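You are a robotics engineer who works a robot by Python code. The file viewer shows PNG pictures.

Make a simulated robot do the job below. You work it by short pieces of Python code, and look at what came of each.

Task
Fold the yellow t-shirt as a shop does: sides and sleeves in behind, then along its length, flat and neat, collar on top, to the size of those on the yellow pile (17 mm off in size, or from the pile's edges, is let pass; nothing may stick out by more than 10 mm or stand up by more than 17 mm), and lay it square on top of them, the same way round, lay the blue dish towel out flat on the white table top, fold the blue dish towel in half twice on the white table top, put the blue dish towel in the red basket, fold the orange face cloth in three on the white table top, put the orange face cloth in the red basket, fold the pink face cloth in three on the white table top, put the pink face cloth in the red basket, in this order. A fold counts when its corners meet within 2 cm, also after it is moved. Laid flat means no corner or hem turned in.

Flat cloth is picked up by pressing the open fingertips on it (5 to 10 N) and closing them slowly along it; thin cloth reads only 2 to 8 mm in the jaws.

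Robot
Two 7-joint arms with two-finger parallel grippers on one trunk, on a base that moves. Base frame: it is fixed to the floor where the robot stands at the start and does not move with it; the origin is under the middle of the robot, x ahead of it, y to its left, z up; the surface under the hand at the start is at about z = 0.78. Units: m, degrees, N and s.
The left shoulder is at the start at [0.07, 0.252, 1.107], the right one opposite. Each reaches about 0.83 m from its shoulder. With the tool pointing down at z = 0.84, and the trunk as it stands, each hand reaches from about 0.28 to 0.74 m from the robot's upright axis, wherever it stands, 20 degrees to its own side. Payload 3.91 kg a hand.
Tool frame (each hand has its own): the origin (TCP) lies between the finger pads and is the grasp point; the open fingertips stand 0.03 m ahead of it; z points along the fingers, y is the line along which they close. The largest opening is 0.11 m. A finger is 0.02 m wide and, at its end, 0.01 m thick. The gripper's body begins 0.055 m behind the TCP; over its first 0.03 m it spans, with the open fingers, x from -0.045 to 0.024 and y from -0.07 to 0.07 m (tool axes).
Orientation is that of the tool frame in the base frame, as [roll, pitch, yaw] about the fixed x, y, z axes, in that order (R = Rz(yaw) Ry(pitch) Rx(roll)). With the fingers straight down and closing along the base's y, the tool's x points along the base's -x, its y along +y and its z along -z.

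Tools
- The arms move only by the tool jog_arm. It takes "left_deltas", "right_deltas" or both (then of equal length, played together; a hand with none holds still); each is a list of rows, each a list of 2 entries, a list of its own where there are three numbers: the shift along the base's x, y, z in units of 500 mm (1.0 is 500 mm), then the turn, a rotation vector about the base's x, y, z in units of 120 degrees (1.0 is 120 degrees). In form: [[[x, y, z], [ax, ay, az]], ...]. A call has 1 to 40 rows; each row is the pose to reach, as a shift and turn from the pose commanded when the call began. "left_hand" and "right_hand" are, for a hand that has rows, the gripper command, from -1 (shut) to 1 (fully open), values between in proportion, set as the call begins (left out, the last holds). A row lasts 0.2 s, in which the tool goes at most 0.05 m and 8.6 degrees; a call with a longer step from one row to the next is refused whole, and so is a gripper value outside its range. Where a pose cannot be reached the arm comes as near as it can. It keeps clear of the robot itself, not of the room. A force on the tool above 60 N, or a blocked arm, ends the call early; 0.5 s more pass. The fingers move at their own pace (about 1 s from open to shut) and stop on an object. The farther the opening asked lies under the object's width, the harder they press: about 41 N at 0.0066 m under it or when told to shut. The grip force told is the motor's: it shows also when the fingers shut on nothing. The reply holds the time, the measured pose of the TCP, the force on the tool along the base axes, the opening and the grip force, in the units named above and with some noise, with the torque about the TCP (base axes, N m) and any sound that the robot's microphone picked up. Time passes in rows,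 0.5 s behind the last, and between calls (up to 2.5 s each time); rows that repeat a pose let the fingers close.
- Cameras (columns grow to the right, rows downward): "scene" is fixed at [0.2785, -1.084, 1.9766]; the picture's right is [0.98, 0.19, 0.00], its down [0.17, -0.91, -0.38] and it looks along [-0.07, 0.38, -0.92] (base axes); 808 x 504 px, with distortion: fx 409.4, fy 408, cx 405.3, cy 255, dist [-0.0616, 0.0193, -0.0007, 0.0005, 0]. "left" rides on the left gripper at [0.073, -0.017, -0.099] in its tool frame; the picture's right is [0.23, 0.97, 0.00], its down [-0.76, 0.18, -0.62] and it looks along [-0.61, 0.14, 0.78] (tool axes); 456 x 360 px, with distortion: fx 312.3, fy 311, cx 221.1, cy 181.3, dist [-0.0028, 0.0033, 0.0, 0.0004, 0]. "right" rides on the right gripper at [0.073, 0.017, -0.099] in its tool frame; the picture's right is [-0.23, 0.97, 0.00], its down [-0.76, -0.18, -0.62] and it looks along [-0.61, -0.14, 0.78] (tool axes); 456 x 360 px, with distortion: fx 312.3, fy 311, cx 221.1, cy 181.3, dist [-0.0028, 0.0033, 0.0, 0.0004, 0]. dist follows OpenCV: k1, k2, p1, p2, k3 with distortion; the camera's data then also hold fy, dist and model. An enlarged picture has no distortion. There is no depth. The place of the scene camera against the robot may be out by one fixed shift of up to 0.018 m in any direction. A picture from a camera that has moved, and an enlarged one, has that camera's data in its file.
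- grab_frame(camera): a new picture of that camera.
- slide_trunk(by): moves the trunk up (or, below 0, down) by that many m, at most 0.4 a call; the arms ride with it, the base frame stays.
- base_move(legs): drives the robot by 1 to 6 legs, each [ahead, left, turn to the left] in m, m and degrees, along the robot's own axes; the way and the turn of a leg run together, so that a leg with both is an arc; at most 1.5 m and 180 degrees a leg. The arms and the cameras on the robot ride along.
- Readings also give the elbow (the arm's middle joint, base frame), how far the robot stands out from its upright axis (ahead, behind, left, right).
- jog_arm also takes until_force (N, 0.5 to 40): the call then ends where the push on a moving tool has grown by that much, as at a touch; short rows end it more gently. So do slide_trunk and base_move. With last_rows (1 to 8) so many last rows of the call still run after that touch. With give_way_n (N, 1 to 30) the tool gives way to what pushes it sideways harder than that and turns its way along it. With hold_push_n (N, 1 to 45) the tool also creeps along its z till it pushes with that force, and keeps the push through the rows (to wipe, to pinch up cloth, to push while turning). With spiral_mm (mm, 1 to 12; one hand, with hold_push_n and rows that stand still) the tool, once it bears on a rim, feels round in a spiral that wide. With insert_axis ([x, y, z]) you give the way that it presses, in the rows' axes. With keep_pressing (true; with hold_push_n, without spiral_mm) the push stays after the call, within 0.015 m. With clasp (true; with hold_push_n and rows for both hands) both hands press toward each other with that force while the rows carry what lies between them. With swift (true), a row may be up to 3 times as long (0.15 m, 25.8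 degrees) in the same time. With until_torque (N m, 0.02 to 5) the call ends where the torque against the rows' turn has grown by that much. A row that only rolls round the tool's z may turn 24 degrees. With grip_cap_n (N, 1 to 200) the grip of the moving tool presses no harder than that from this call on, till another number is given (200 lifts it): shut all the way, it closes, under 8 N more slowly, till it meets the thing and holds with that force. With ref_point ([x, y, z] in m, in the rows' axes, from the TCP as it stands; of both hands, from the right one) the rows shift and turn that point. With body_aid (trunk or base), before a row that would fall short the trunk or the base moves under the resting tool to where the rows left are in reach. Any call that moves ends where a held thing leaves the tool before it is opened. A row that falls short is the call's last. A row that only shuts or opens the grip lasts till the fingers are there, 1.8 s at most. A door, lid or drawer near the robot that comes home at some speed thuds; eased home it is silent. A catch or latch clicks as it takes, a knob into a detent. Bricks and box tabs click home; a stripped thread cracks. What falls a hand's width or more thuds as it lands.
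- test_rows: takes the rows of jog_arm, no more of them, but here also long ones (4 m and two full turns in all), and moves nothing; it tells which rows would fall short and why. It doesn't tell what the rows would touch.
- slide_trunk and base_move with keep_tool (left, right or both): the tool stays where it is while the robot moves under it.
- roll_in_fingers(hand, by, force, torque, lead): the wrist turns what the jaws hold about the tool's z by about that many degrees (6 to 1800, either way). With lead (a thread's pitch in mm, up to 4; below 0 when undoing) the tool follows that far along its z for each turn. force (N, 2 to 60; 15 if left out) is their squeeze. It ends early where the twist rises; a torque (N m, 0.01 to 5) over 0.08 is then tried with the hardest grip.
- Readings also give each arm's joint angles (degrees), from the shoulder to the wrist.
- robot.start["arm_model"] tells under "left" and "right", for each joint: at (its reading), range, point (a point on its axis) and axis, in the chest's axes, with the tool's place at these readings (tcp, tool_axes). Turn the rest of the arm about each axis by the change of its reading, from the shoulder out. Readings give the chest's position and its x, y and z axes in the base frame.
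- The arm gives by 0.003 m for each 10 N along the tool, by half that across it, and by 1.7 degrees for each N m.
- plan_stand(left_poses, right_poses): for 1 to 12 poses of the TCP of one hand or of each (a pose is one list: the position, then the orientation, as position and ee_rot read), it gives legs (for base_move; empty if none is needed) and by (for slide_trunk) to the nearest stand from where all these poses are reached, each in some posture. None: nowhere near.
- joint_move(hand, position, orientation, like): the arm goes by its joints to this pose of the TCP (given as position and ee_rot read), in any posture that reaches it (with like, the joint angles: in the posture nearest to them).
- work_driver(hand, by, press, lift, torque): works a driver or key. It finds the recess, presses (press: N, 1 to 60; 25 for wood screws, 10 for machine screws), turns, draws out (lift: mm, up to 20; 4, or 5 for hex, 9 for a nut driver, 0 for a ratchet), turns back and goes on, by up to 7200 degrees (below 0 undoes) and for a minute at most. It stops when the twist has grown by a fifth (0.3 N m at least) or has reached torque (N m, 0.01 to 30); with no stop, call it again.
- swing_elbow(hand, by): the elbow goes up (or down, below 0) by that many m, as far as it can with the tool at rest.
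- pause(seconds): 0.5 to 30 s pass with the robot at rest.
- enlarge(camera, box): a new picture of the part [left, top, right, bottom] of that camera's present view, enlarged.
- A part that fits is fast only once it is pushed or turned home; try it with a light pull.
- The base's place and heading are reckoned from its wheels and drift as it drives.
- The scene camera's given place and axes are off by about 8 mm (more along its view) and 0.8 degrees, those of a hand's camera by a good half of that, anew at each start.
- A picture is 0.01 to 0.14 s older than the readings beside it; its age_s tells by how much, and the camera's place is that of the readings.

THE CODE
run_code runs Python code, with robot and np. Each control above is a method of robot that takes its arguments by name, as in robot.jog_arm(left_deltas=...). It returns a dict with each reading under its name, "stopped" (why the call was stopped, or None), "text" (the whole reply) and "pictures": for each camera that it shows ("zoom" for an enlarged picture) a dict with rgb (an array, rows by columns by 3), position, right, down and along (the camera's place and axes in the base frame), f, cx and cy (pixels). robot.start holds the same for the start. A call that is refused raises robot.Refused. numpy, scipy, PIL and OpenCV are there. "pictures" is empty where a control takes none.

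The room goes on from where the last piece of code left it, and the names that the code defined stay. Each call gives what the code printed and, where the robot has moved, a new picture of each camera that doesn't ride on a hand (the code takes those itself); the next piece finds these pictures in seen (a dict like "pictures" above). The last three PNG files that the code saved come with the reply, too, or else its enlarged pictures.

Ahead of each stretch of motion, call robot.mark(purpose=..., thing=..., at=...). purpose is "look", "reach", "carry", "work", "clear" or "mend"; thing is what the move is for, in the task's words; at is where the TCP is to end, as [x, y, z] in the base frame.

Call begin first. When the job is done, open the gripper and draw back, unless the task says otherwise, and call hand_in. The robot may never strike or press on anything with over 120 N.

Request:
begin()

```text
The code runs in /workdir/runs/start0.
time: 0.0
left_position: [0.4975, -0.005, 1.0573]
left_ee_rot: [-179.9, 0.0, 179.8]
left_contact_force: [0.0, 0.0, 0.0]
left_ft_torque: [0.0, 0.0, 0.0]
left_grip_width: 0.11
left_grasp_force: 0.0
left_joint angles: [135.5, 10.0, -87.3, 83.3, 105.4, -97.1, 74.4]
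left_elbow: [0.3889, 0.2809, 1.2009]
right_position: [0.3295, -0.3617, 1.1332]
right_ee_rot: [179.9, 0.2, -179.6]
right_contact_force: [0.0, 0.0, 0.0]
right_ft_torque: [0.0, 0.0, 0.0]
right_grip_width: 0.11
right_grasp_force: 0.1
right_joint angles: [27.4, 112.2, 33.5, 123.8, -53.6, 100.8, -135.9]
right_elbow: [0.099, -0.5541, 1.2469]
trunk travel left (down, up): [-0.371, 0.143]
robot x, y, heading: [-0.0035, 0.0006, -0.3]
stands out: [0.54, 0.3, 0.34, 0.63]
chest position: [0.0523, 0.0002, 1.1163]
chest axes: [[0.8722, 0.0, -0.4891], [0.0, 1.0, 0.0], [0.4891, 0.0, 0.8722]]
at 0 s; pictures: scene
```

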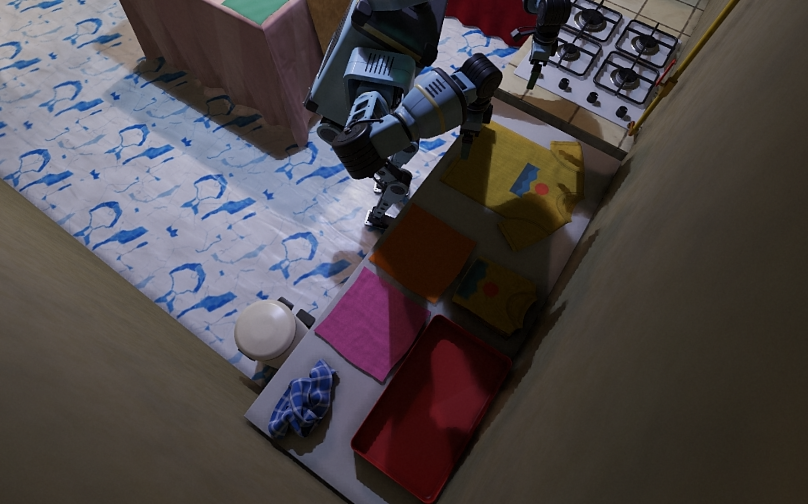

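```python
import pprint
s=robot.start
print(s.keys())
for k,v in s.items():
    if k not in('pictures',): print(k, v if k!='text' else '')
print({k:{a:b for a,b in v.items() if a!='rgb'} for k,v in s['pictures'].items()})
from PIL import Image
r=robot.enlarge(camera='scene',box=[400,90,640,290])
print({a:b for a,b in r['pictures']['zoom'].items() if a!='rgb'}, r['pictures']['zoom']['rgb'].shape)
print(r['text'])
Image.fromarray(r['pictures']['zoom']['rgb']).save('z1.png')
r=robot.grab_frame(camera='left'); L=r['pictures']['left']
r=robot.grab_frame(camera='right'); R=r['pictures']['right']
Image.fromarray(np.hstack([L['rgb'],R['rgb']])).save('hands.png')
r=robot.enlarge(camera='scene',box=[230,240,560,504])
Image.fromarray(r['pictures']['zoom']['rgb']).save('z2.png')
```

```text
dict_keys(['stopped', 'text', 'time', 'left_position', 'left_ee_rot', 'left_contact_force', 'left_ft_torque', 'left_grip_width', 'left_grasp_force', 'left_joint angles', 'left_elbow', 'right_position', 'right_ee_rot', 'right_contact_force', 'right_ft_torque', 'right_grip_width', 'right_grasp_force', 'right_joint angles', 'right_elbow', 'trunk travel left (down, up)', 'robot x, y, heading', 'stands out', 'chest position', 'chest axes', 'pictures', 'arm_model'])
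stopped None
text 
time 0.0
left_position [0.4975, -0.005, 1.0573]
left_ee_rot [-179.9, 0.0, 179.8]
left_contact_force [0.0, 0.0, 0.0]
left_ft_torque [0.0, 0.0, 0.0]
left_grip_width 0.11
left_grasp_force 0.0
left_joint angles [135.5, 10.0, -87.3, 83.3, 105.4, -97.1, 74.4]
left_elbow [0.3889, 0.2809, 1.2009]
right_position [0.3295, -0.3617, 1.1332]
right_ee_rot [179.9, 0.2, -179.6]
right_contact_force [0.0, 0.0, 0.0]
right_ft_torque [0.0, 0.0, 0.0]
right_grip_width 0.11
right_grasp_force 0.1
right_joint angles [27.4, 112.2, 33.5, 123.8, -53.6, 100.8, -135.9]
right_elbow [0.099, -0.5541, 1.2469]
trunk travel left (down, up) [-0.371, 0.143]
robot x, y, heading [-0.0035, 0.0006, -0.3]
stands out [0.54, 0.3, 0.34, 0.63]
chest position [0.0523, 0.0002, 1.1163]
chest axes [[0.8722, 0.0, -0.4891], [0.0, 1.0, 0.0], [0.4891, 0.0, 0.8722]]
arm_model {'left': {'at': [135.53, 10.04, -87.33, 83.3, 105.4, -97.11, 74.41], 'range': [[-66.0, 170.0], [-23.0, 147.0], [-147.0, 147.0], [2.0, 144.0], [-164.0, 164.0], [-115.0, 115.0], [-172.0, 172.0]], 'point': [[0.02, 0.182, 0.0], [0.02, 0.252, 0.0], [0.0889, 0.2694, 0.0702], [0.2522, 0.2805, 0.2386], [0.289, 0.1951, 0.2824], [0.3243, -0.0047, 0.3321], [0.3511, -0.0048, 0.2841]], 'axis': [[0.0, -1.0, 0.0], [-0.7137, 0.0, 0.7005], [-0.6897, -0.1744, -0.7027], [0.7186, -0.0459, -0.6939], [-0.1687, 0.9565, -0.2379], [-0.8413, -0.2655, -0.4709], [-0.4888, 0.0015, 0.8724]], 'slides': [False, False, False, False, False, False, False], 'tcp': [0.4171, -0.005, 0.1663], 'tool_axes': [[-0.8724, 0.0035, -0.4888], [0.0038, 1.0, 0.0004], [0.4888, -0.0015, -0.8724]]}, 'right': {'at': [27.43, 112.23, 33.46, 123.75, -53.61, 100.83, -135.89], 'range': [[-66.0, 170.0], [-23.0, 147.0], [-147.0, 147.0], [2.0, 144.0], [-164.0, 164.0], [-115.0, 115.0], [-172.0, 172.0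]], 'point': [[0.02, -0.182, 0.0], [0.02, -0.252, 0.0], [0.0026, -0.3444, 0.0335], [-0.0228, -0.5538, 0.1369], [0.0321, -0.5058, 0.2093], [0.1401, -0.3621, 0.3157], [0.1671, -0.362, 0.2679]], 'axis': [[0.0, -1.0, 0.0], [-0.8876, 0.0, -0.4606], [-0.1742, -0.9257, 0.3358], [-0.8451, 0.3156, 0.4315], [0.5171, 0.6877, 0.5096], [-0.6108, 0.7135, -0.3432], [0.4917, 0.0022, -0.8707]], 'slides': [False, False, False, False, False, False, False], 'tcp': [0.2335, -0.3617, 0.1503], 'tool_axes': [[-0.8707, -0.0064, -0.4917], [-0.0066, 1.0, -0.0012], [0.4917, 0.0022, -0.8707]]}}
{'scene': {'position': array([ 0.2785, -1.084 ,  1.9766]), 'right': array([0.9825, 0.1861, 0.    ]), 'down': array([ 0.1719, -0.9073, -0.3839]), 'along': array([-0.0714,  0.3772, -0.9234]), 'f': 409.4, 'cx': 405.3, 'cy': 255.0, 'fy': 408.0, 'dist': array([-0.0616,  0.0193, -0.0007,  0.0005,  0.    ]), 'model': 'radial', 'age_s': 0.02}, 'right': {'position': array([ 0.2559, -0.3447,  1.2322]), 'right': array([0.2206, 0.9754, 0.0042]), 'down': array([ 0.7601, -0.1746,  0.626 ]), 'along': array([ 0.6113, -0.1348, -0.7798]), 'f': 312.3, 'cx': 221.1, 'cy': 181.3, 'fy': 311.0, 'dist': array([-0.0028,  0.0033,  0.    ,  0.0004,  0.    ]), 'model': 'radial', 'age_s': 0.041}, 'left': {'position': array([ 0.4235, -0.022 ,  1.1563]), 'right': array([-2.246e-01,  9.744e-01, -4.000e-04]), 'down': array([0.7615, 0.1758, 0.6239]), 'along': array([ 0.6081,  0.1398, -0.7814]), 'f': 312.3, 'cx': 221.1, 'cy': 181.3, 'fy': 311.0, 'dist': array([-0.0028,  0.0033,  0.    ,  0.0004,  0.    ]), 'model': 'radial', 'age_s': 0.038}}
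{'position': array([ 0.2785, -1.084 ,  1.9766]), 'right': array([0.9825, 0.1861, 0.    ]), 'down': array([ 0.1719, -0.9073, -0.3839]), 'along': array([-0.0714,  0.3772, -0.9234]), 'f': 1008.5, 'cx': 114.0, 'cy': 418.1, 'age_s': 0.02} (507, 808, 3)
2.46 times; it has an f, cx and cy of its own
at 0 s; pictures: z1.png, hands.png, z2.png
```

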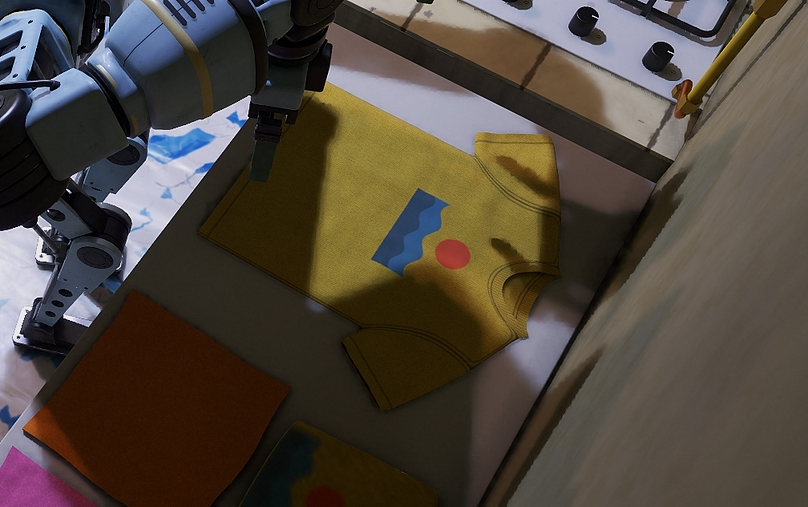

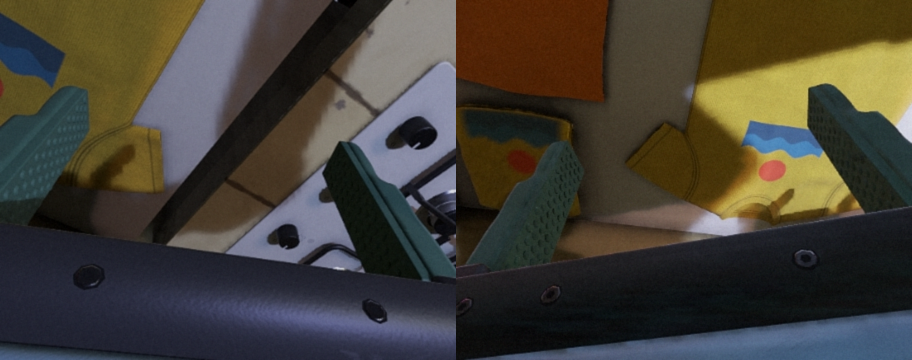

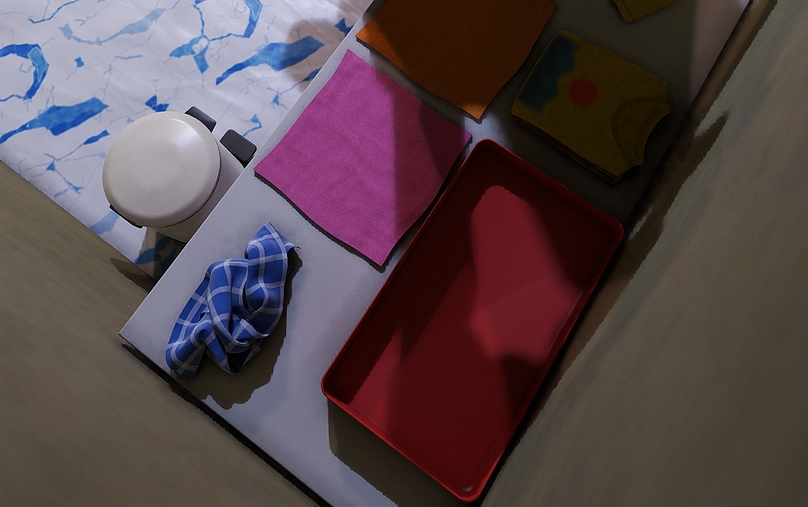

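```python
import cv2
from PIL import Image, ImageDraw
def proj(P,c):
    P=np.asarray(P,float); d=P-np.asarray(c['position'])
    z=d@np.asarray(c['along']); x=d@np.asarray(c['right'])/z; y=d@np.asarray(c['down'])/z
    if 'dist' in c and c.get('dist') is not None:
        k1,k2,p1,p2,k3=c['dist']; r2=x*x+y*y; f=1+k1*r2+k2*r2*r2+k3*r2**3
        x,y=x*f+2*p1*x*y+p2*(r2+2*x*x), y*f+p1*(r2+2*y*y)+2*p2*x*y
    u=c['f']*x+c['cx']; v=c.get('fy',c['f'])*y+c['cy']
    u=np.where(z>0.01,u,-1e4)
    return np.stack([u,v],-1)
def ray(uv,c):
    x=(uv[0]-c['cx'])/c['f']; y=(uv[1]-c['cy'])/c.get('fy',c['f'])
    if 'dist' in c and c.get('dist') is not None:
        p=cv2.undistortPoints(np.array([[[x,y]]],float),np.eye(3),np.array(c['dist'],float))[0,0]; x,y=p
    return np.asarray(c['along'])+x*np.asarray(c['right'])+y*np.asarray(c['down'])
def onz(uv,c,z=0.78):
    d=ray(uv,c); p=np.asarray(c['position']); return p+d*(z-p[2])/d[2]
def ortho(c,x0,x1,y0,y1,res=0.001,z=0.78,gain=1.0,gamma=1.0,grid=0.1,raw=False):
    # up = +x, right = -y
    xs=np.arange(x1,x0,-res); ys=np.arange(y1,y0,-res)
    X,Y=np.meshgrid(xs,ys,indexing='ij')
    uv=proj(np.stack([X,Y,np.full_like(X,z)],-1),c).astype(np.float32)
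    im=cv2.remap(c['rgb'],uv[...,0],uv[...,1],cv2.INTER_CUBIC)
    if raw: return im
    im=(np.clip((im/255.)**gamma*gain,0,1)*255).astype(np.uint8)
    I=Image.fromarray(im); D=ImageDraw.Draw(I,'RGBA')
    if grid:
        for x in np.arange(np.ceil(x0/grid)*grid,x1,grid):
            v=(x1-x)/res; D.line([(0,v),(I.width,v)],fill=(0,255,255,70)); D.text((2,v),f'{x:.2f}',fill=(255,255,255,255))
        for y in np.arange(np.ceil(y0/grid)*grid,y1,grid):
            u=(y1-y)/res; D.line([(u,0),(u,I.height)],fill=(0,255,255,70)); D.text((u+2,2),f'{y:.2f}',fill=(255,255,255,255))
    return I
sc=robot.grab_frame(camera='scene')['pictures']['scene']
ortho(sc,-0.4,1.1,-1.7,0.4,res=0.0018,gamma=0.6).save('o.png')
```

```text
at 0 s; pictures: o.png
```

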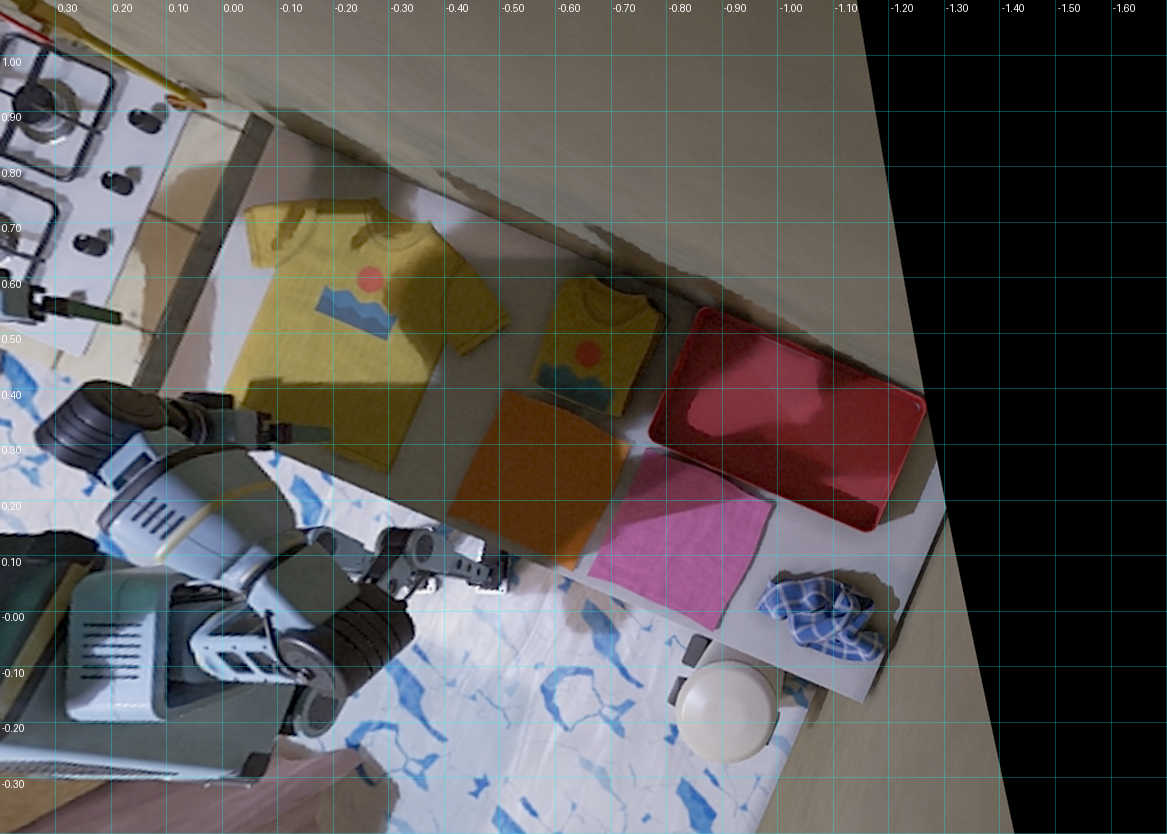

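```python
def zoom(box,cam='scene'):
    return robot.enlarge(camera=cam,box=box)['pictures']['zoom']
def save(c,name,gamma=0.7,gain=1.0):
    im=c['rgb'] if isinstance(c,dict) else c
    Image.fromarray((np.clip((im/255.)**gamma*gain,0,1)*255).astype(np.uint8)).save(name)
save(zoom([200,0,560,260]),'a.png')
save(zoom([330,140,450,250]),'b.png')
save(zoom([440,0,760,200]),'c.png')
```

```text
at 0 s; pictures: a.png, b.png, c.png
```

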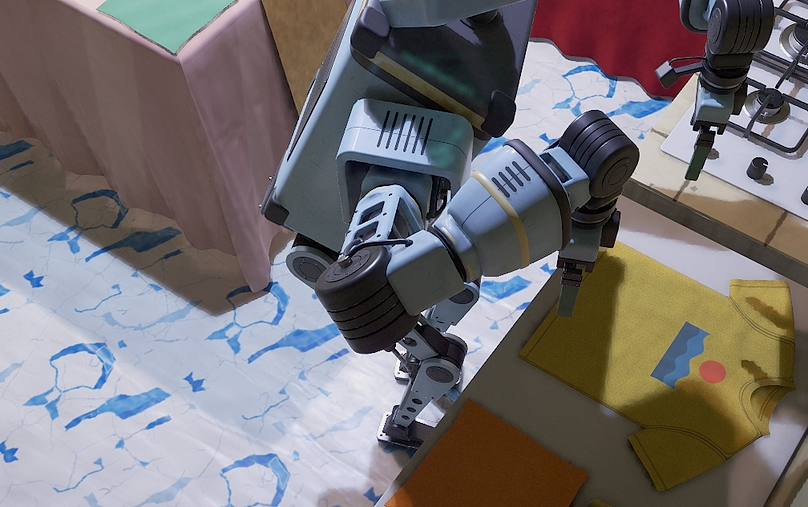

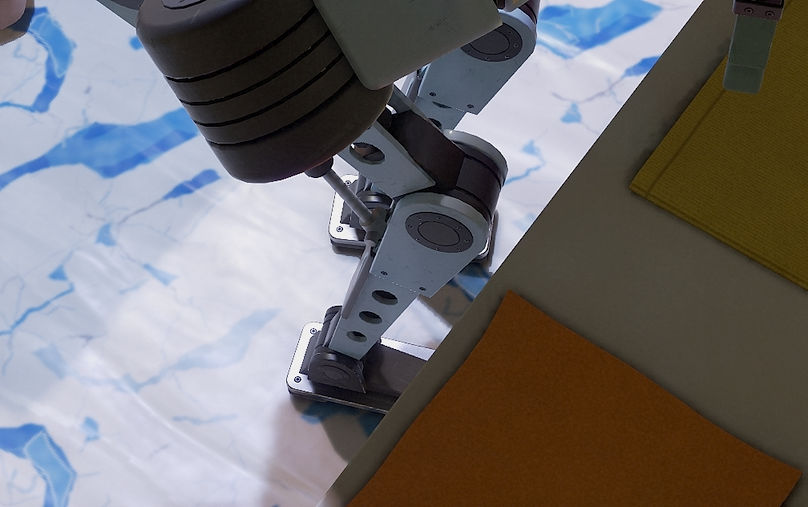

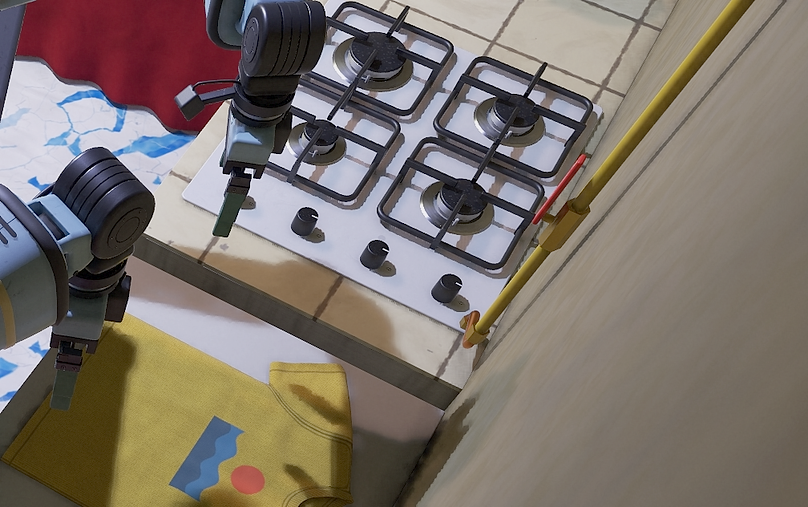

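```python
TH=np.radians(-22.8)
U=np.array([np.cos(TH),np.sin(TH),0]); V=np.array([-np.sin(TH),np.cos(TH),0]); Z=np.array([0,0,1.])
def W(u,v,z=0.78): return u*U+v*V+z*Z
def T(p): p=np.asarray(p,float); return np.array([p@U,p@V,p[2]])
def orthoT(c,u0,u1,v0,v1,res=0.001,z=0.78,gain=1.0,gamma=0.6,grid=0.05,raw=False):
    us=u1-res*np.arange(int(round((u1-u0)/res))); vs=v1-res*np.arange(int(round((v1-v0)/res)))
    A,B=np.meshgrid(us,vs,indexing='ij')
    P=A[...,None]*U+B[...,None]*V+z*Z
    uv=proj(P,c).astype(np.float32)
    im=cv2.remap(c['rgb'],uv[...,0],uv[...,1],cv2.INTER_CUBIC)
    if raw: return im
    im=(np.clip((im/255.)**gamma*gain,0,1)*255).astype(np.uint8)
    I=Image.fromarray(im); D=ImageDraw.Draw(I,'RGBA')
    if grid:
        for x in np.arange(np.ceil(u0/grid-1e-9)*grid,u1,grid):
            v=(u1-x)/res; D.line([(0,v),(I.width,v)],fill=(0,255,255,50)); D.text((2,v),f'{x:.2f}',fill=(255,255,255,255))
        for y in np.arange(np.ceil(v0/grid-1e-9)*grid,v1,grid):
            u=(v1-y)/res; D.line([(u,0),(u,I.height)],fill=(0,255,255,50)); D.text((u+2,2),f'{y:.2f}',fill=(255,255,255,255))
    return I
def boxT(u0,u1,v0,v1,z=0.78,c=None):
    c=c or sc
    uv=proj(np.array([W(a,b,z) for a in(u0,u1) for b in(v0,v1)]),c)
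    b=[uv[:,0].min(),uv[:,1].min(),uv[:,0].max(),uv[:,1].max()]
    H,Wd=c['rgb'].shape[:2]
    return [int(max(0,b[0])),int(max(0,b[1])),int(min(Wd,b[2]+1)),int(min(H,b[3]+1))]
def look(u0,u1,v0,v1,res=0.001,z=0.78,name='o.png',**k):
    c=zoom(boxT(u0,u1,v0,v1,z)); I=orthoT(c,u0,u1,v0,v1,res,z,**k); I.save(name); return c
orthoT(sc,0.1,1.0,-1.3,0.4,res=0.0014,grid=0.1).save('o1.png')
c_shirt0=look(0.25,0.87,-0.32,0.34,res=0.0007,name='o2.png')
c_pile0=look(0.5,0.87,-0.6,-0.22,res=0.0005,name='o3.png',gamma=0.5,gain=1.3)
```

```text
at 0 s; pictures: o1.png, o2.png, o3.png
```

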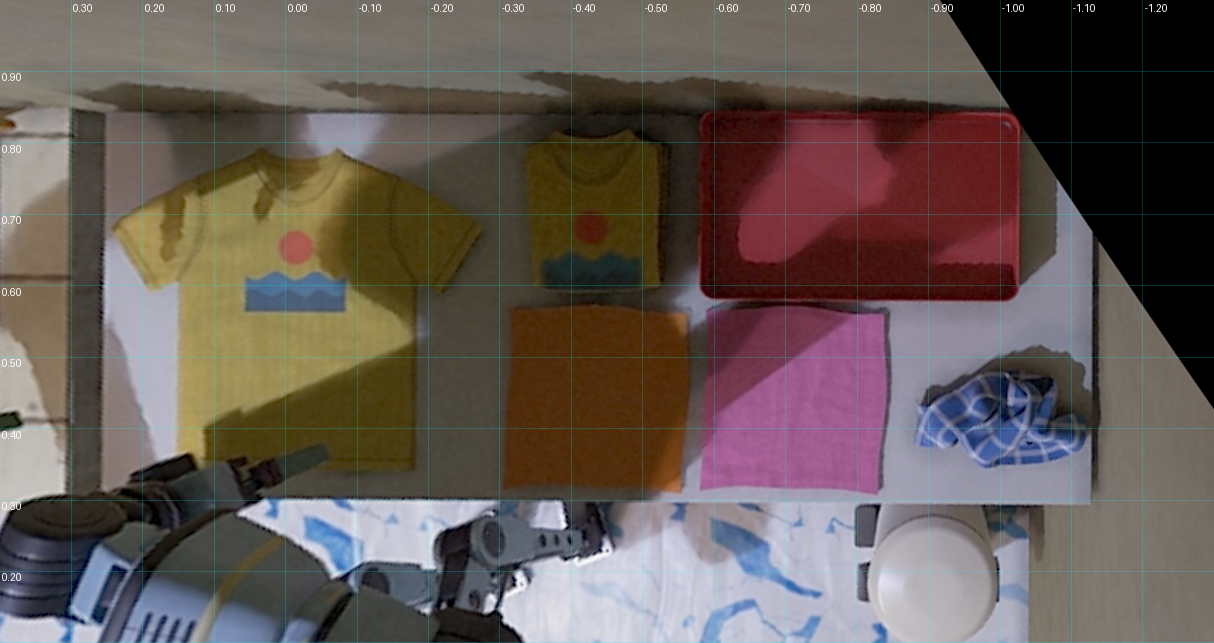

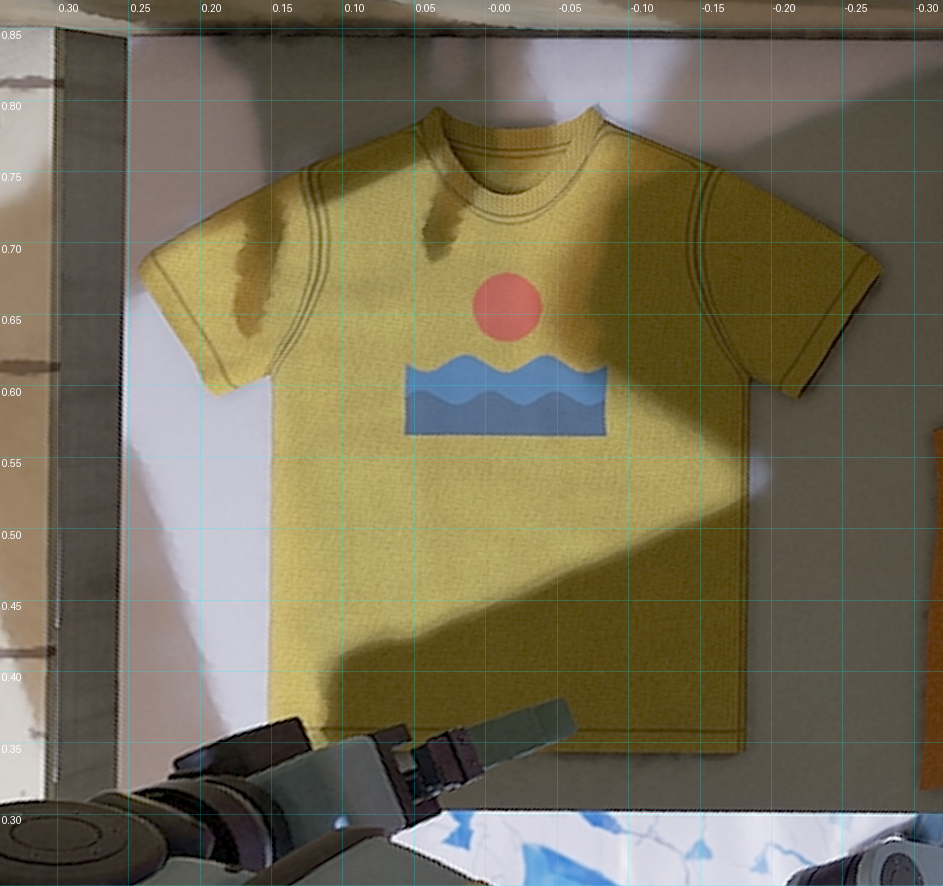

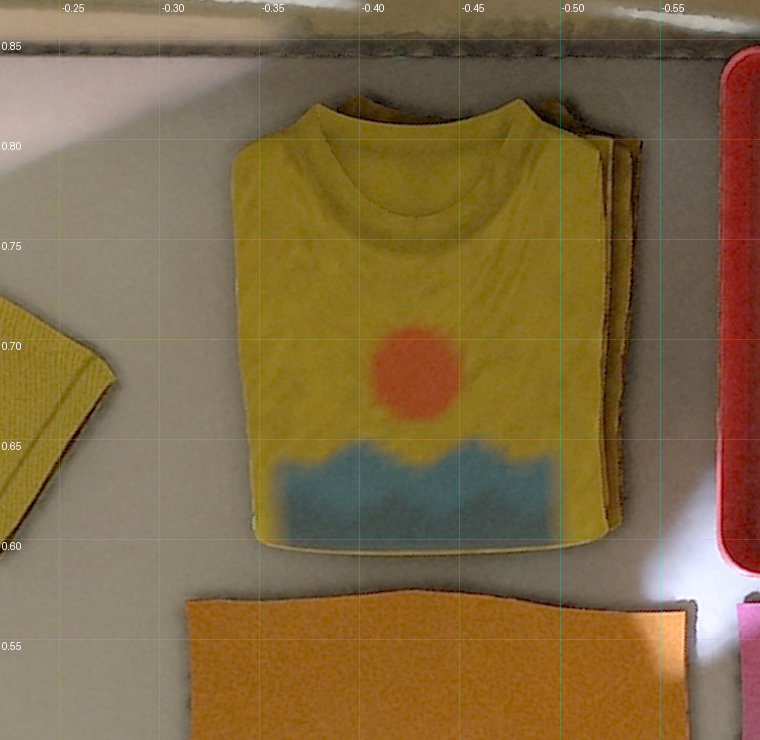

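```python
L0=robot.grab_frame(camera='left')['pictures']['left']; R0=robot.grab_frame(camera='right')['pictures']['right']
a=orthoT(L0,0.3,0.9,-0.2,0.5,res=0.001); b=orthoT(R0,0.3,0.9,-0.65,0.15,res=0.001)
a.save('a.png'); b.save('b.png')
save(zoom([520,150,600,230]),'c.png',gamma=0.6)
```

```text
at 0 s; pictures: a.png, b.png, c.png
```

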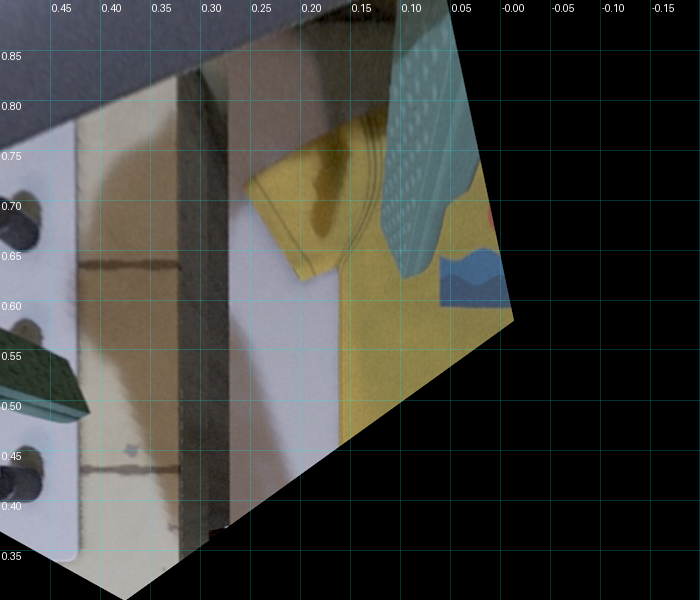

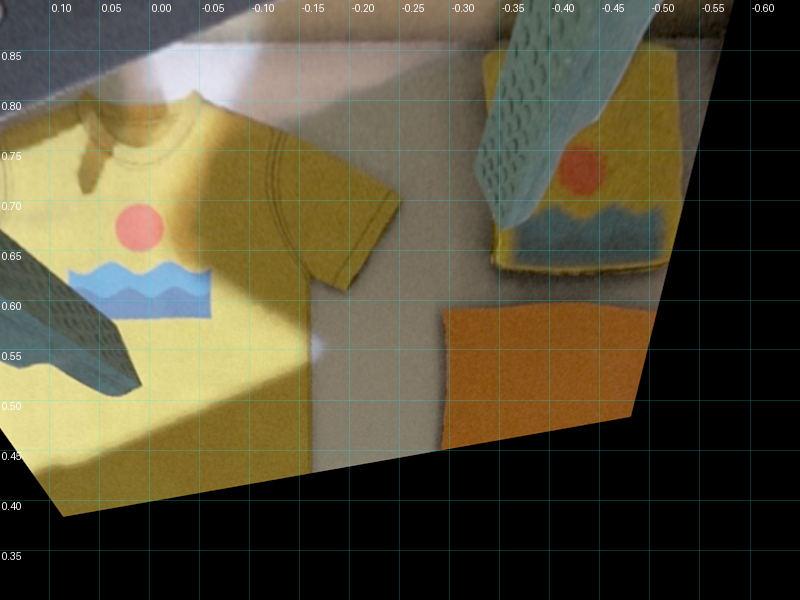

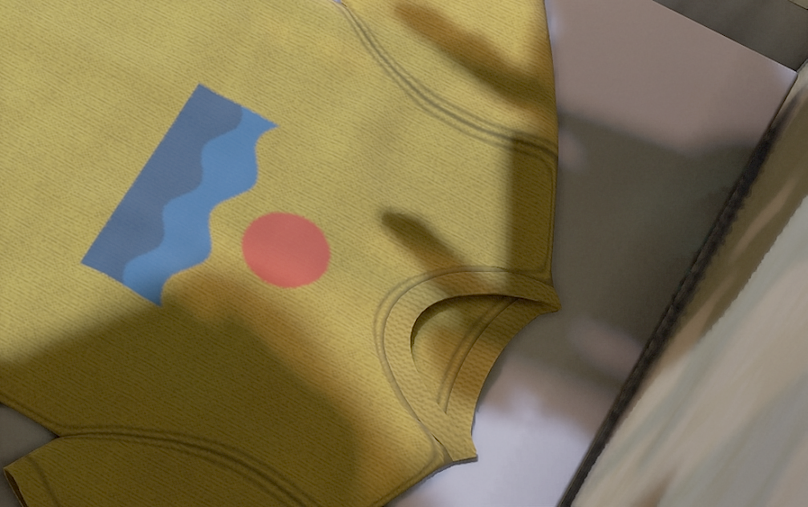

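```python
from scipy.spatial.transform import Rotation as Rot
def Rm(rpy): return Rot.from_euler('xyz',rpy,degrees=True).as_matrix()
def tips(p,rpy,w):
    R=Rm(rpy); out=[]
    for s in(-1,1):
        for x in(-0.01,0.01):
            for y in(w/2,w/2+0.01):
                out.append(np.array(p)+R@np.array([x,s*y,0.03]))
    return np.array(out)
def overlay(c,pts,scale=1,gamma=0.6):
    im=(np.clip((c['rgb']/255.)**gamma,0,1)*255).astype(np.uint8)
    I=Image.fromarray(im).resize((im.shape[1]*scale,im.shape[0]*scale),Image.BICUBIC); D=ImageDraw.Draw(I)
    for u,v in proj(pts,c):
        u=(u+.5)*scale-.5; v=(v+.5)*scale-.5
        D.ellipse([u-2,v-2,u+2,v+2],fill=(255,0,0))
    return I
s=robot.start
tl=tips(s['left_position'],s['left_ee_rot'],0.11); tr=tips(s['right_position'],s['right_ee_rot'],0.11)
print(proj(tl,sc).round(1),proj(tr,sc).round(1))
c1=zoom([490,20,580,110]); c2=zoom([430,90,520,180])
A=overlay(c1,tl); B=overlay(c2,tr)
I=Image.new('RGB',(808,1014)); I.paste(A,(0,0)); I.paste(B,(0,507)); I.save('a.png')
overlay(L0,tl,2).save('b.png'); overlay(R0,tr,2).save('c.png')
print(c1['f'],c2['f'])
```

```text
[[539.7  85.6]
 [539.5  88. ]
 [533.3  84.6]
 [533.1  87. ]
 [541.5  60.5]
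 [541.7  58.4]
 [535.3  59.6]
 [535.4  57.4]] [[476.7 154.9]
 [476.3 158.1]
 [469.  153.8]
 [468.6 156.9]
 [481.1 122. ]
 [481.5 119.2]
 [473.7 120.9]
 [474.2 118.1]]
2178.6 2247.0
at 0 s; pictures: a.png, b.png, c.png
```

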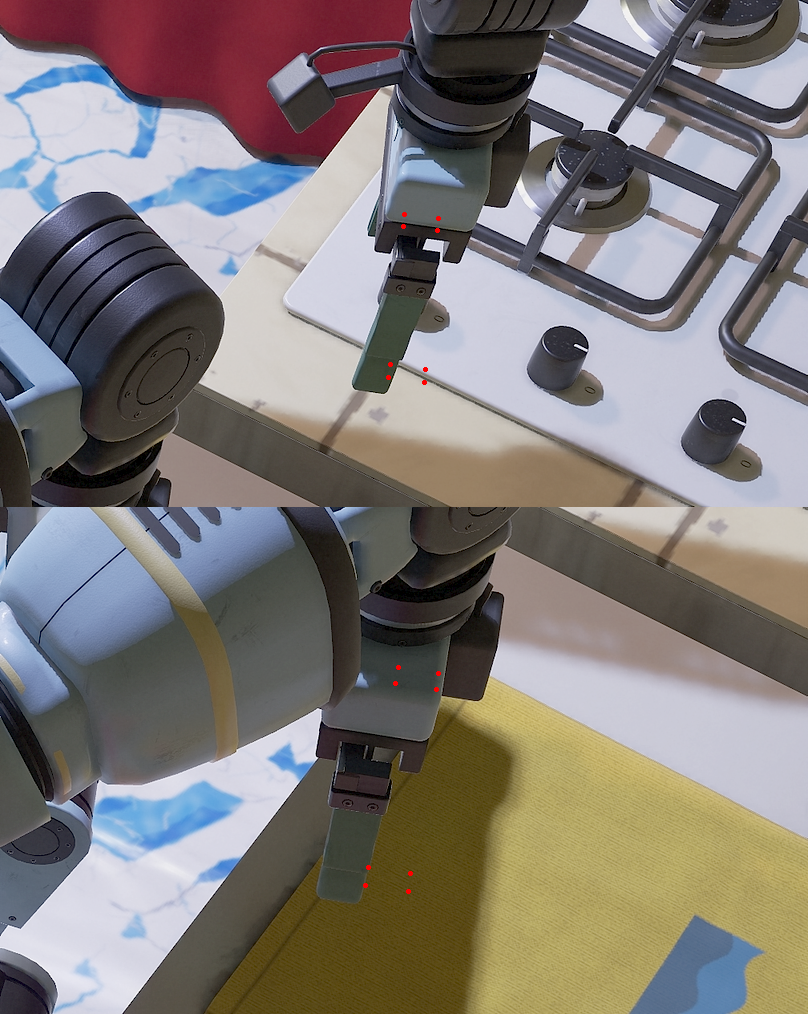

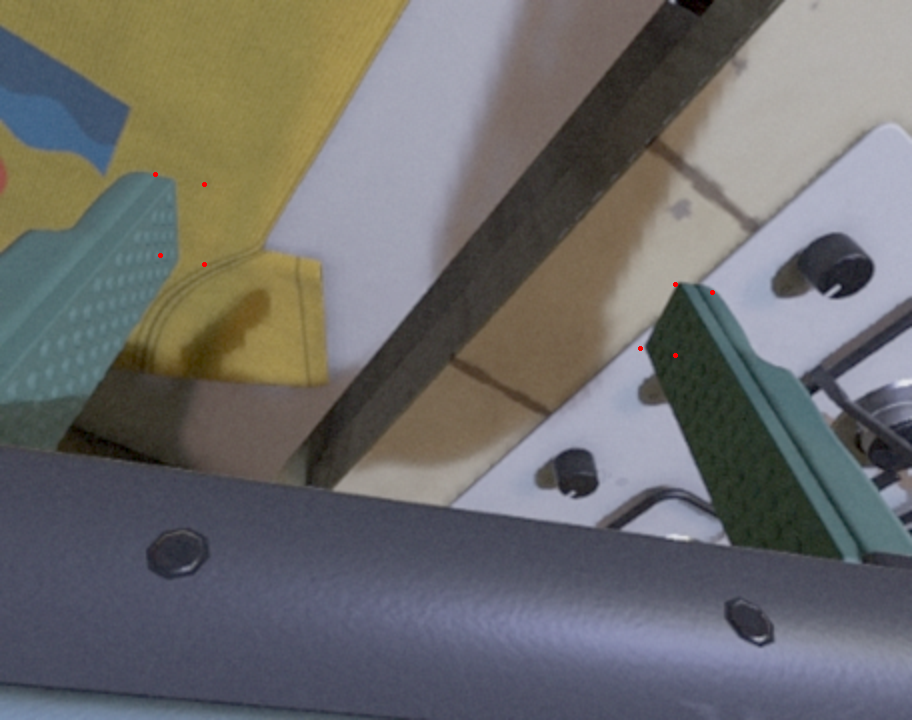

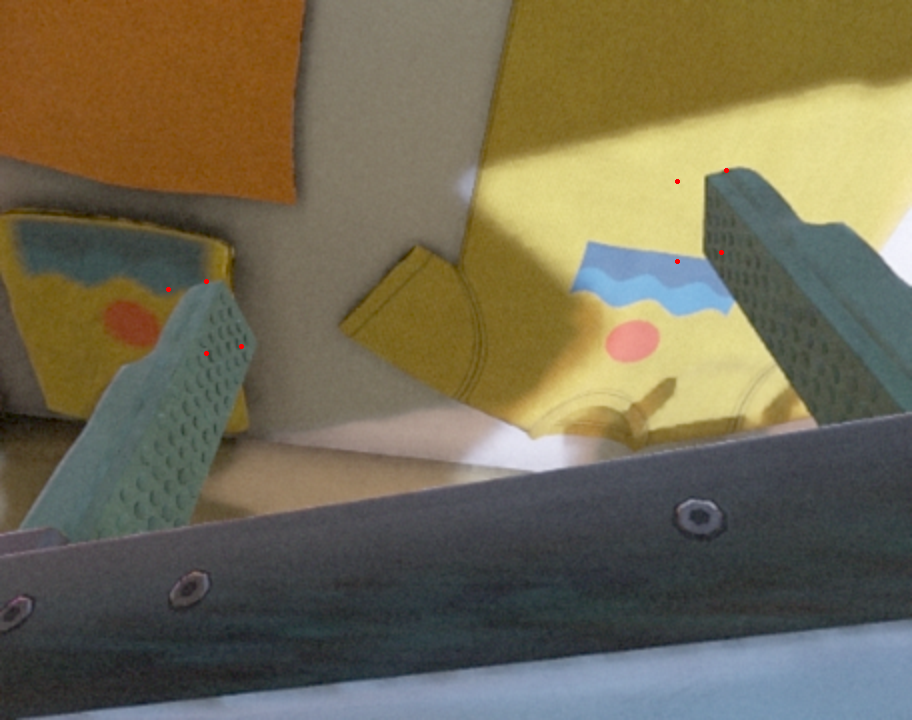

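```python
from scipy.optimize import least_squares
SC0={k:np.array(sc[k],float) for k in('position','right','down','along')}
def corr(c,x):
    d=dict(c); Rr=Rot.from_rotvec(x[3:6]).as_matrix()
    d['position']=SC0['position']+x[:3]
    for k in('right','down','along'): d[k]=Rr@SC0[k]
    return d
# features: (u,v) read in the z=0.78 orthos
def pix(c,u,v): return proj(W(u,v,0.78),c)
feat=[ # scene, left, right
 ((0.5655,0.056),(0.5935,0.0605),None),
 ((0.6135,0.0565),(0.644,0.0605),(0.629,0.080)),
 ((0.5645,-0.0845),None,(0.582,-0.062)),
 ((0.6545,-0.015),None,(0.6725,0.010)),
 ((0.606,0.151),(0.632,0.163),None),
 ((0.593,0.187),(0.619,0.198),None),
 ((0.686,0.244),(0.716,0.256),None),
 ((0.683,-0.278),None,(0.702,-0.252)),
 ((0.591,-0.219),None,(0.609,-0.197)),
 ((0.797,-0.078),None,(0.810,-0.045)),
 ((0.569,-0.3135),None,(0.590,-0.294)),
]
fing=[(tl[[1,3]].mean(0),c1,(370,392)),(tr[[1,3]].mean(0),c2,(340,393))]
def hc(c,x):
    d=dict(c); Rr=Rot.from_rotvec(x[3:6]).as_matrix(); d['position']=c['position']+x[:3]
    for k in('right','down','along'): d[k]=Rr@c[k]
    return d
def res(x):
    zs=x[18]; r=[]
    cs=corr(sc,x[:6]); cl=hc(L0,x[6:12]); cr=hc(R0,x[12:18])
    for a,l,rr in feat:
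        p=onz(pix(sc,*a),cs,zs)
        if l: r+=list((onz(pix(L0,*l),cl,zs)-p)[:2]/0.0015)
        if rr: r+=list((onz(pix(R0,*rr),cr,zs)-p)[:2]/0.0015)
    for P,c,uv in fing: r+=list((proj(P,corr(c,x[:6]))-uv)/6.)
    r+=list(x[:3]/0.01)+list(x[3:6]/0.01)+list(x[6:9]/0.003)+list(x[9:12]/0.006)+list(x[12:15]/0.003)+list(x[15:18]/0.006)+[(zs-0.785)/0.02]
    return np.array(r)
x0=np.zeros(19); x0[18]=0.785
o=least_squares(res,x0); print(o.x.round(4),o.cost); XS=o.x[:6].copy()
cs=corr(sc,XS)
for a,_,_ in feat: print(a,T(onz(pix(sc,*a),cs,o.x[18])).round(3))
for a in[(0.303,0.0),(0.298,-1.0),(0.845,0.2),(0.842,-0.5),(0.5,0.252)]: print(a,T(onz(pix(sc,*a),cs,o.x[18]-0.004)).round(3))
R0T=np.stack([-U,V,-Z],1)
def ori(psi=0,tu=0,tv=0):
    # psi: yaw; then fingers lean toward +U by tu, toward +V by tv
    return Rot.from_rotvec(np.radians(-tu*V+tv*U)).as_matrix()@Rot.from_rotvec(np.radians(psi)*Z).as_matrix()@R0T
def pose6(p,R): return [float(a) for a in p]+[float(a) for a in Rot.from_matrix(R).as_euler('xyz',degrees=True)]
for psi in(90,-90):
    print(robot.plan_stand(left_poses=[pose6(W(0.74,0.175,0.815),ori(psi)),pose6(W(0.39,0.175,0.815),ori(psi,30))],right_poses=[pose6(W(0.74,-0.175,0.815),ori(-psi)),pose6(W(0.39,-0.175,0.815),ori(-psi,30))]))
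```

```text
[ 9.700e-03  1.470e-02 -4.500e-03 -2.000e-03 -1.910e-02  8.300e-03
  2.000e-04  2.400e-03 -2.100e-03  6.800e-03  5.000e-04  2.500e-03
 -5.000e-04 -2.600e-03  3.500e-03 -6.600e-03 -6.600e-03 -9.700e-03
  7.914e-01] 23.52362682878231
(0.5655, 0.056) [0.584 0.069 0.791]
(0.6135, 0.0565) [0.631 0.071 0.791]
(0.5645, -0.0845) [ 0.584 -0.07   0.791]
(0.6545, -0.015) [0.673 0.001 0.791]
(0.606, 0.151) [0.623 0.165 0.791]
(0.593, 0.187) [0.61  0.2   0.791]
(0.686, 0.244) [0.702 0.259 0.791]
(0.683, -0.278) [ 0.703 -0.26   0.791]
(0.591, -0.219) [ 0.611 -0.203  0.791]
(0.797, -0.078) [ 0.814 -0.059  0.791]
(0.569, -0.3135) [ 0.591 -0.297  0.791]
(0.303, 0.0) [0.325 0.011 0.787]
(0.298, -1.0) [ 0.33  -0.977  0.787]
(0.845, 0.2) [0.861 0.223 0.787]
(0.842, -0.5) [ 0.863 -0.477  0.787]
(0.5, 0.252) [0.517 0.266 0.787]
{'stopped': None, 'text': 'legs: None\nby: None', 'legs': None, 'by': None, 'pictures': {}}
{'stopped': None, 'text': 'legs: None\nby: None', 'legs': None, 'by': None, 'pictures': {}}
at 0 s; pictures: scene
```

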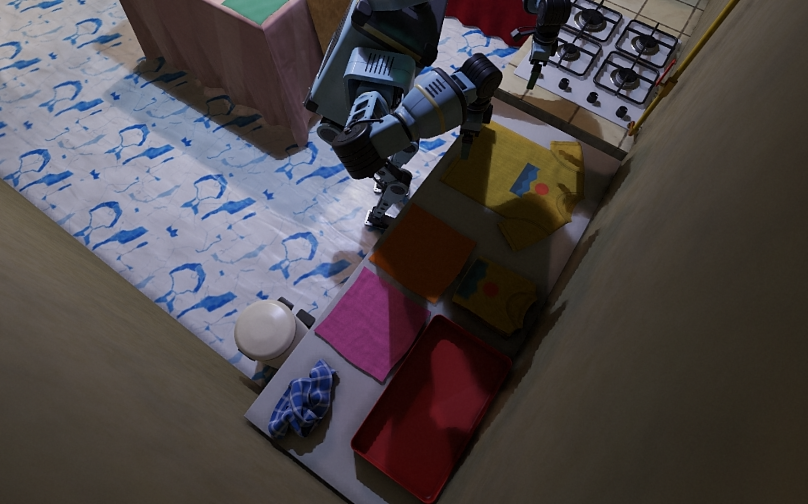

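```python
AM=robot.start['arm_model']
def fk_c(hand,q):
    m=AM[hand]; Rr=np.eye(3); t=np.zeros(3); pts=[]
    for i in range(7):
        a=np.array(m['axis'][i],float); a/=np.linalg.norm(a); p=np.array(m['point'][i])
        pts.append(Rr@p+t)
        Ri=Rot.from_rotvec(a*np.radians(q[i]-m['at'][i])).as_matrix()
        t=Rr@(p-Ri@p)+t; Rr=Rr@Ri
    return Rr@np.array(m['tcp'])+t, Rr@np.array(m['tool_axes']).T, np.array(pts)
def chest(s): return np.array(s['chest position']), np.array(s['chest axes']).T
def fk(hand,q,ch):
    p,R,pts=fk_c(hand,q); return ch[1]@p+ch[0], ch[1]@R, pts@ch[1].T+ch[0]
ch=chest(robot.start)
for h in('left','right'):
    p,R,pts=fk(h,robot.start[h+'_joint angles'],ch); print(p.round(4),Rot.from_matrix(R).as_euler('xyz',degrees=True).round(1)); print(pts.round(3))
for u in(0.74,0.70,0.39):
  for psi in(90,-90,0):
    r=robot.plan_stand(left_poses=[pose6(W(u,0.175,0.815),ori(psi))],right_poses=[pose6(W(u,-0.175,0.815),ori(-psi))]); print(u,psi,r['legs'],r['by'])
```

```text
[ 0.4972 -0.0052  1.0572] [-179.9   -0.   179.7]
[[ 0.07   0.182  1.107]
 [ 0.07   0.252  1.107]
 [ 0.164  0.27   1.134]
 [ 0.389  0.28   1.201]
 [ 0.442  0.195  1.221]
 [ 0.497 -0.005  1.247]
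 [ 0.497 -0.005  1.192]]
[ 0.3294 -0.3613  1.133 ] [ 179.8    0.2 -179.6]
[[ 0.07  -0.182  1.107]
 [ 0.07  -0.252  1.107]
 [ 0.071 -0.344  1.144]
 [ 0.099 -0.554  1.247]
 [ 0.183 -0.506  1.283]
 [ 0.329 -0.362  1.323]
 [ 0.329 -0.362  1.268]]
0.74 90 [[0.15, -0.15, 0.0], [0.0, 0.0, -15.0]] 0.0
0.74 -90 [[0.15, -0.15, 0.0], [0.0, 0.0, -15.0]] 0.0
0.74 0 [[0.15, -0.15, 0.0], [0.0, 0.0, -15.0]] 0.0
0.7 90 [[0.15, -0.15, 0.0], [0.0, 0.0, -15.0]] 0.0
0.7 -90 [[0.15, -0.15, 0.0], [0.0, 0.0, -15.0]] 0.0
0.7 0 [[0.15, -0.15, 0.0], [0.0, 0.0, -15.0]] 0.0
0.39 90 [] 0.1
0.39 -90 [] 0.1
0.39 0 [] 0.1
at 0 s; pictures: scene
```

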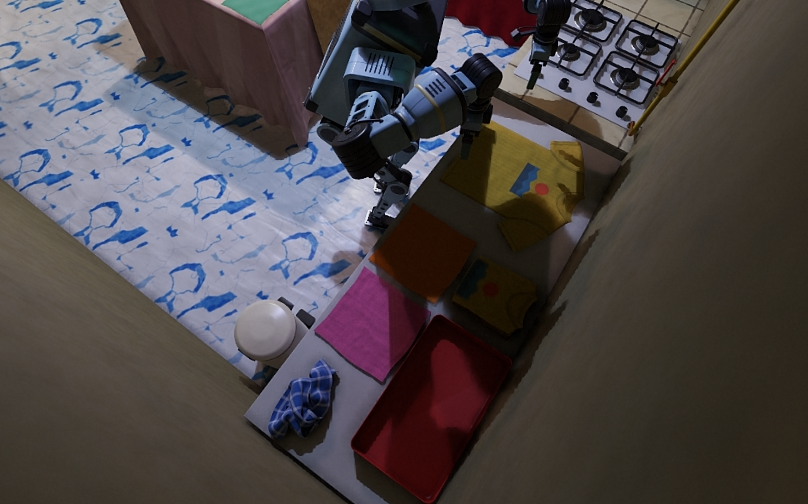

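```python
def ony(uv,c,y):
    d=ray(uv,c); p=np.asarray(c['position']); return p+d*(y-p[1])/d[1]
cb=corr(zoom([330,140,450,250]),XS)
print('foot heel', onz((290,390),cb,0.01).round(3), onz((303,322),cb,0.02).round(3),'left heel',onz((332,242),cb,0.02).round(3),'left toe',onz((490,255),cb,0.02).round(3))
for y in(-0.16,-0.2,-0.24): print(y,'knee',ony((440,233),cb,y).round(3),'knee front',ony((490,240),cb,y).round(3),'ankle',ony((335,372),cb,y).round(3))
ca=corr(zoom([200,0,560,260]),XS)
for y in(-0.15,-0.2): print('hip',ony((308,268),ca,y).round(3),'torso corner',ony((265,215),ca,y).round(3))
print('pink table foot',T(onz((262,290),ca,0.02)).round(3), 'top corner',[T(onz((178,56),ca,z)).round(3) for z in(0.7,0.75,0.8)],[T(onz((255,2),ca,z)).round(3) for z in(0.7,0.75,0.8)])
orthoT(cs,-1.0,0.6,-1.3,0.8,res=0.002,z=0.0,grid=0.1).save('o.png')
```

```text
foot heel [-0.078 -0.145  0.01 ] [-0.082 -0.06   0.02 ] left heel [-0.072  0.054  0.02 ] left toe [0.117 0.075 0.02 ]
-0.16 knee [ 0.104 -0.16   0.445] knee front [ 0.152 -0.16   0.448] ankle [-0.015 -0.16   0.109]
-0.2 knee [ 0.112 -0.2    0.512] knee front [ 0.158 -0.2    0.515] ankle [-0.002 -0.2    0.191]
-0.24 knee [ 0.12  -0.24   0.579] knee front [ 0.164 -0.24   0.582] ankle [ 0.011 -0.24   0.273]
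hip [-0.164 -0.15   0.737] torso corner [-0.223 -0.15   0.868]
hip [-0.139 -0.2    0.804] torso corner [-0.195 -0.2    0.928]
pink table foot [-0.605  0.043  0.02 ] top corner [array([-0.734,  0.122,  0.7  ]), array([-0.678,  0.083,  0.75 ]), array([-0.623,  0.044,  0.8  ])] [array([-0.707,  0.367,  0.7  ]), array([-0.652,  0.318,  0.75 ]), array([-0.598,  0.269,  0.8  ])]
at 0 s; pictures: o.png
```

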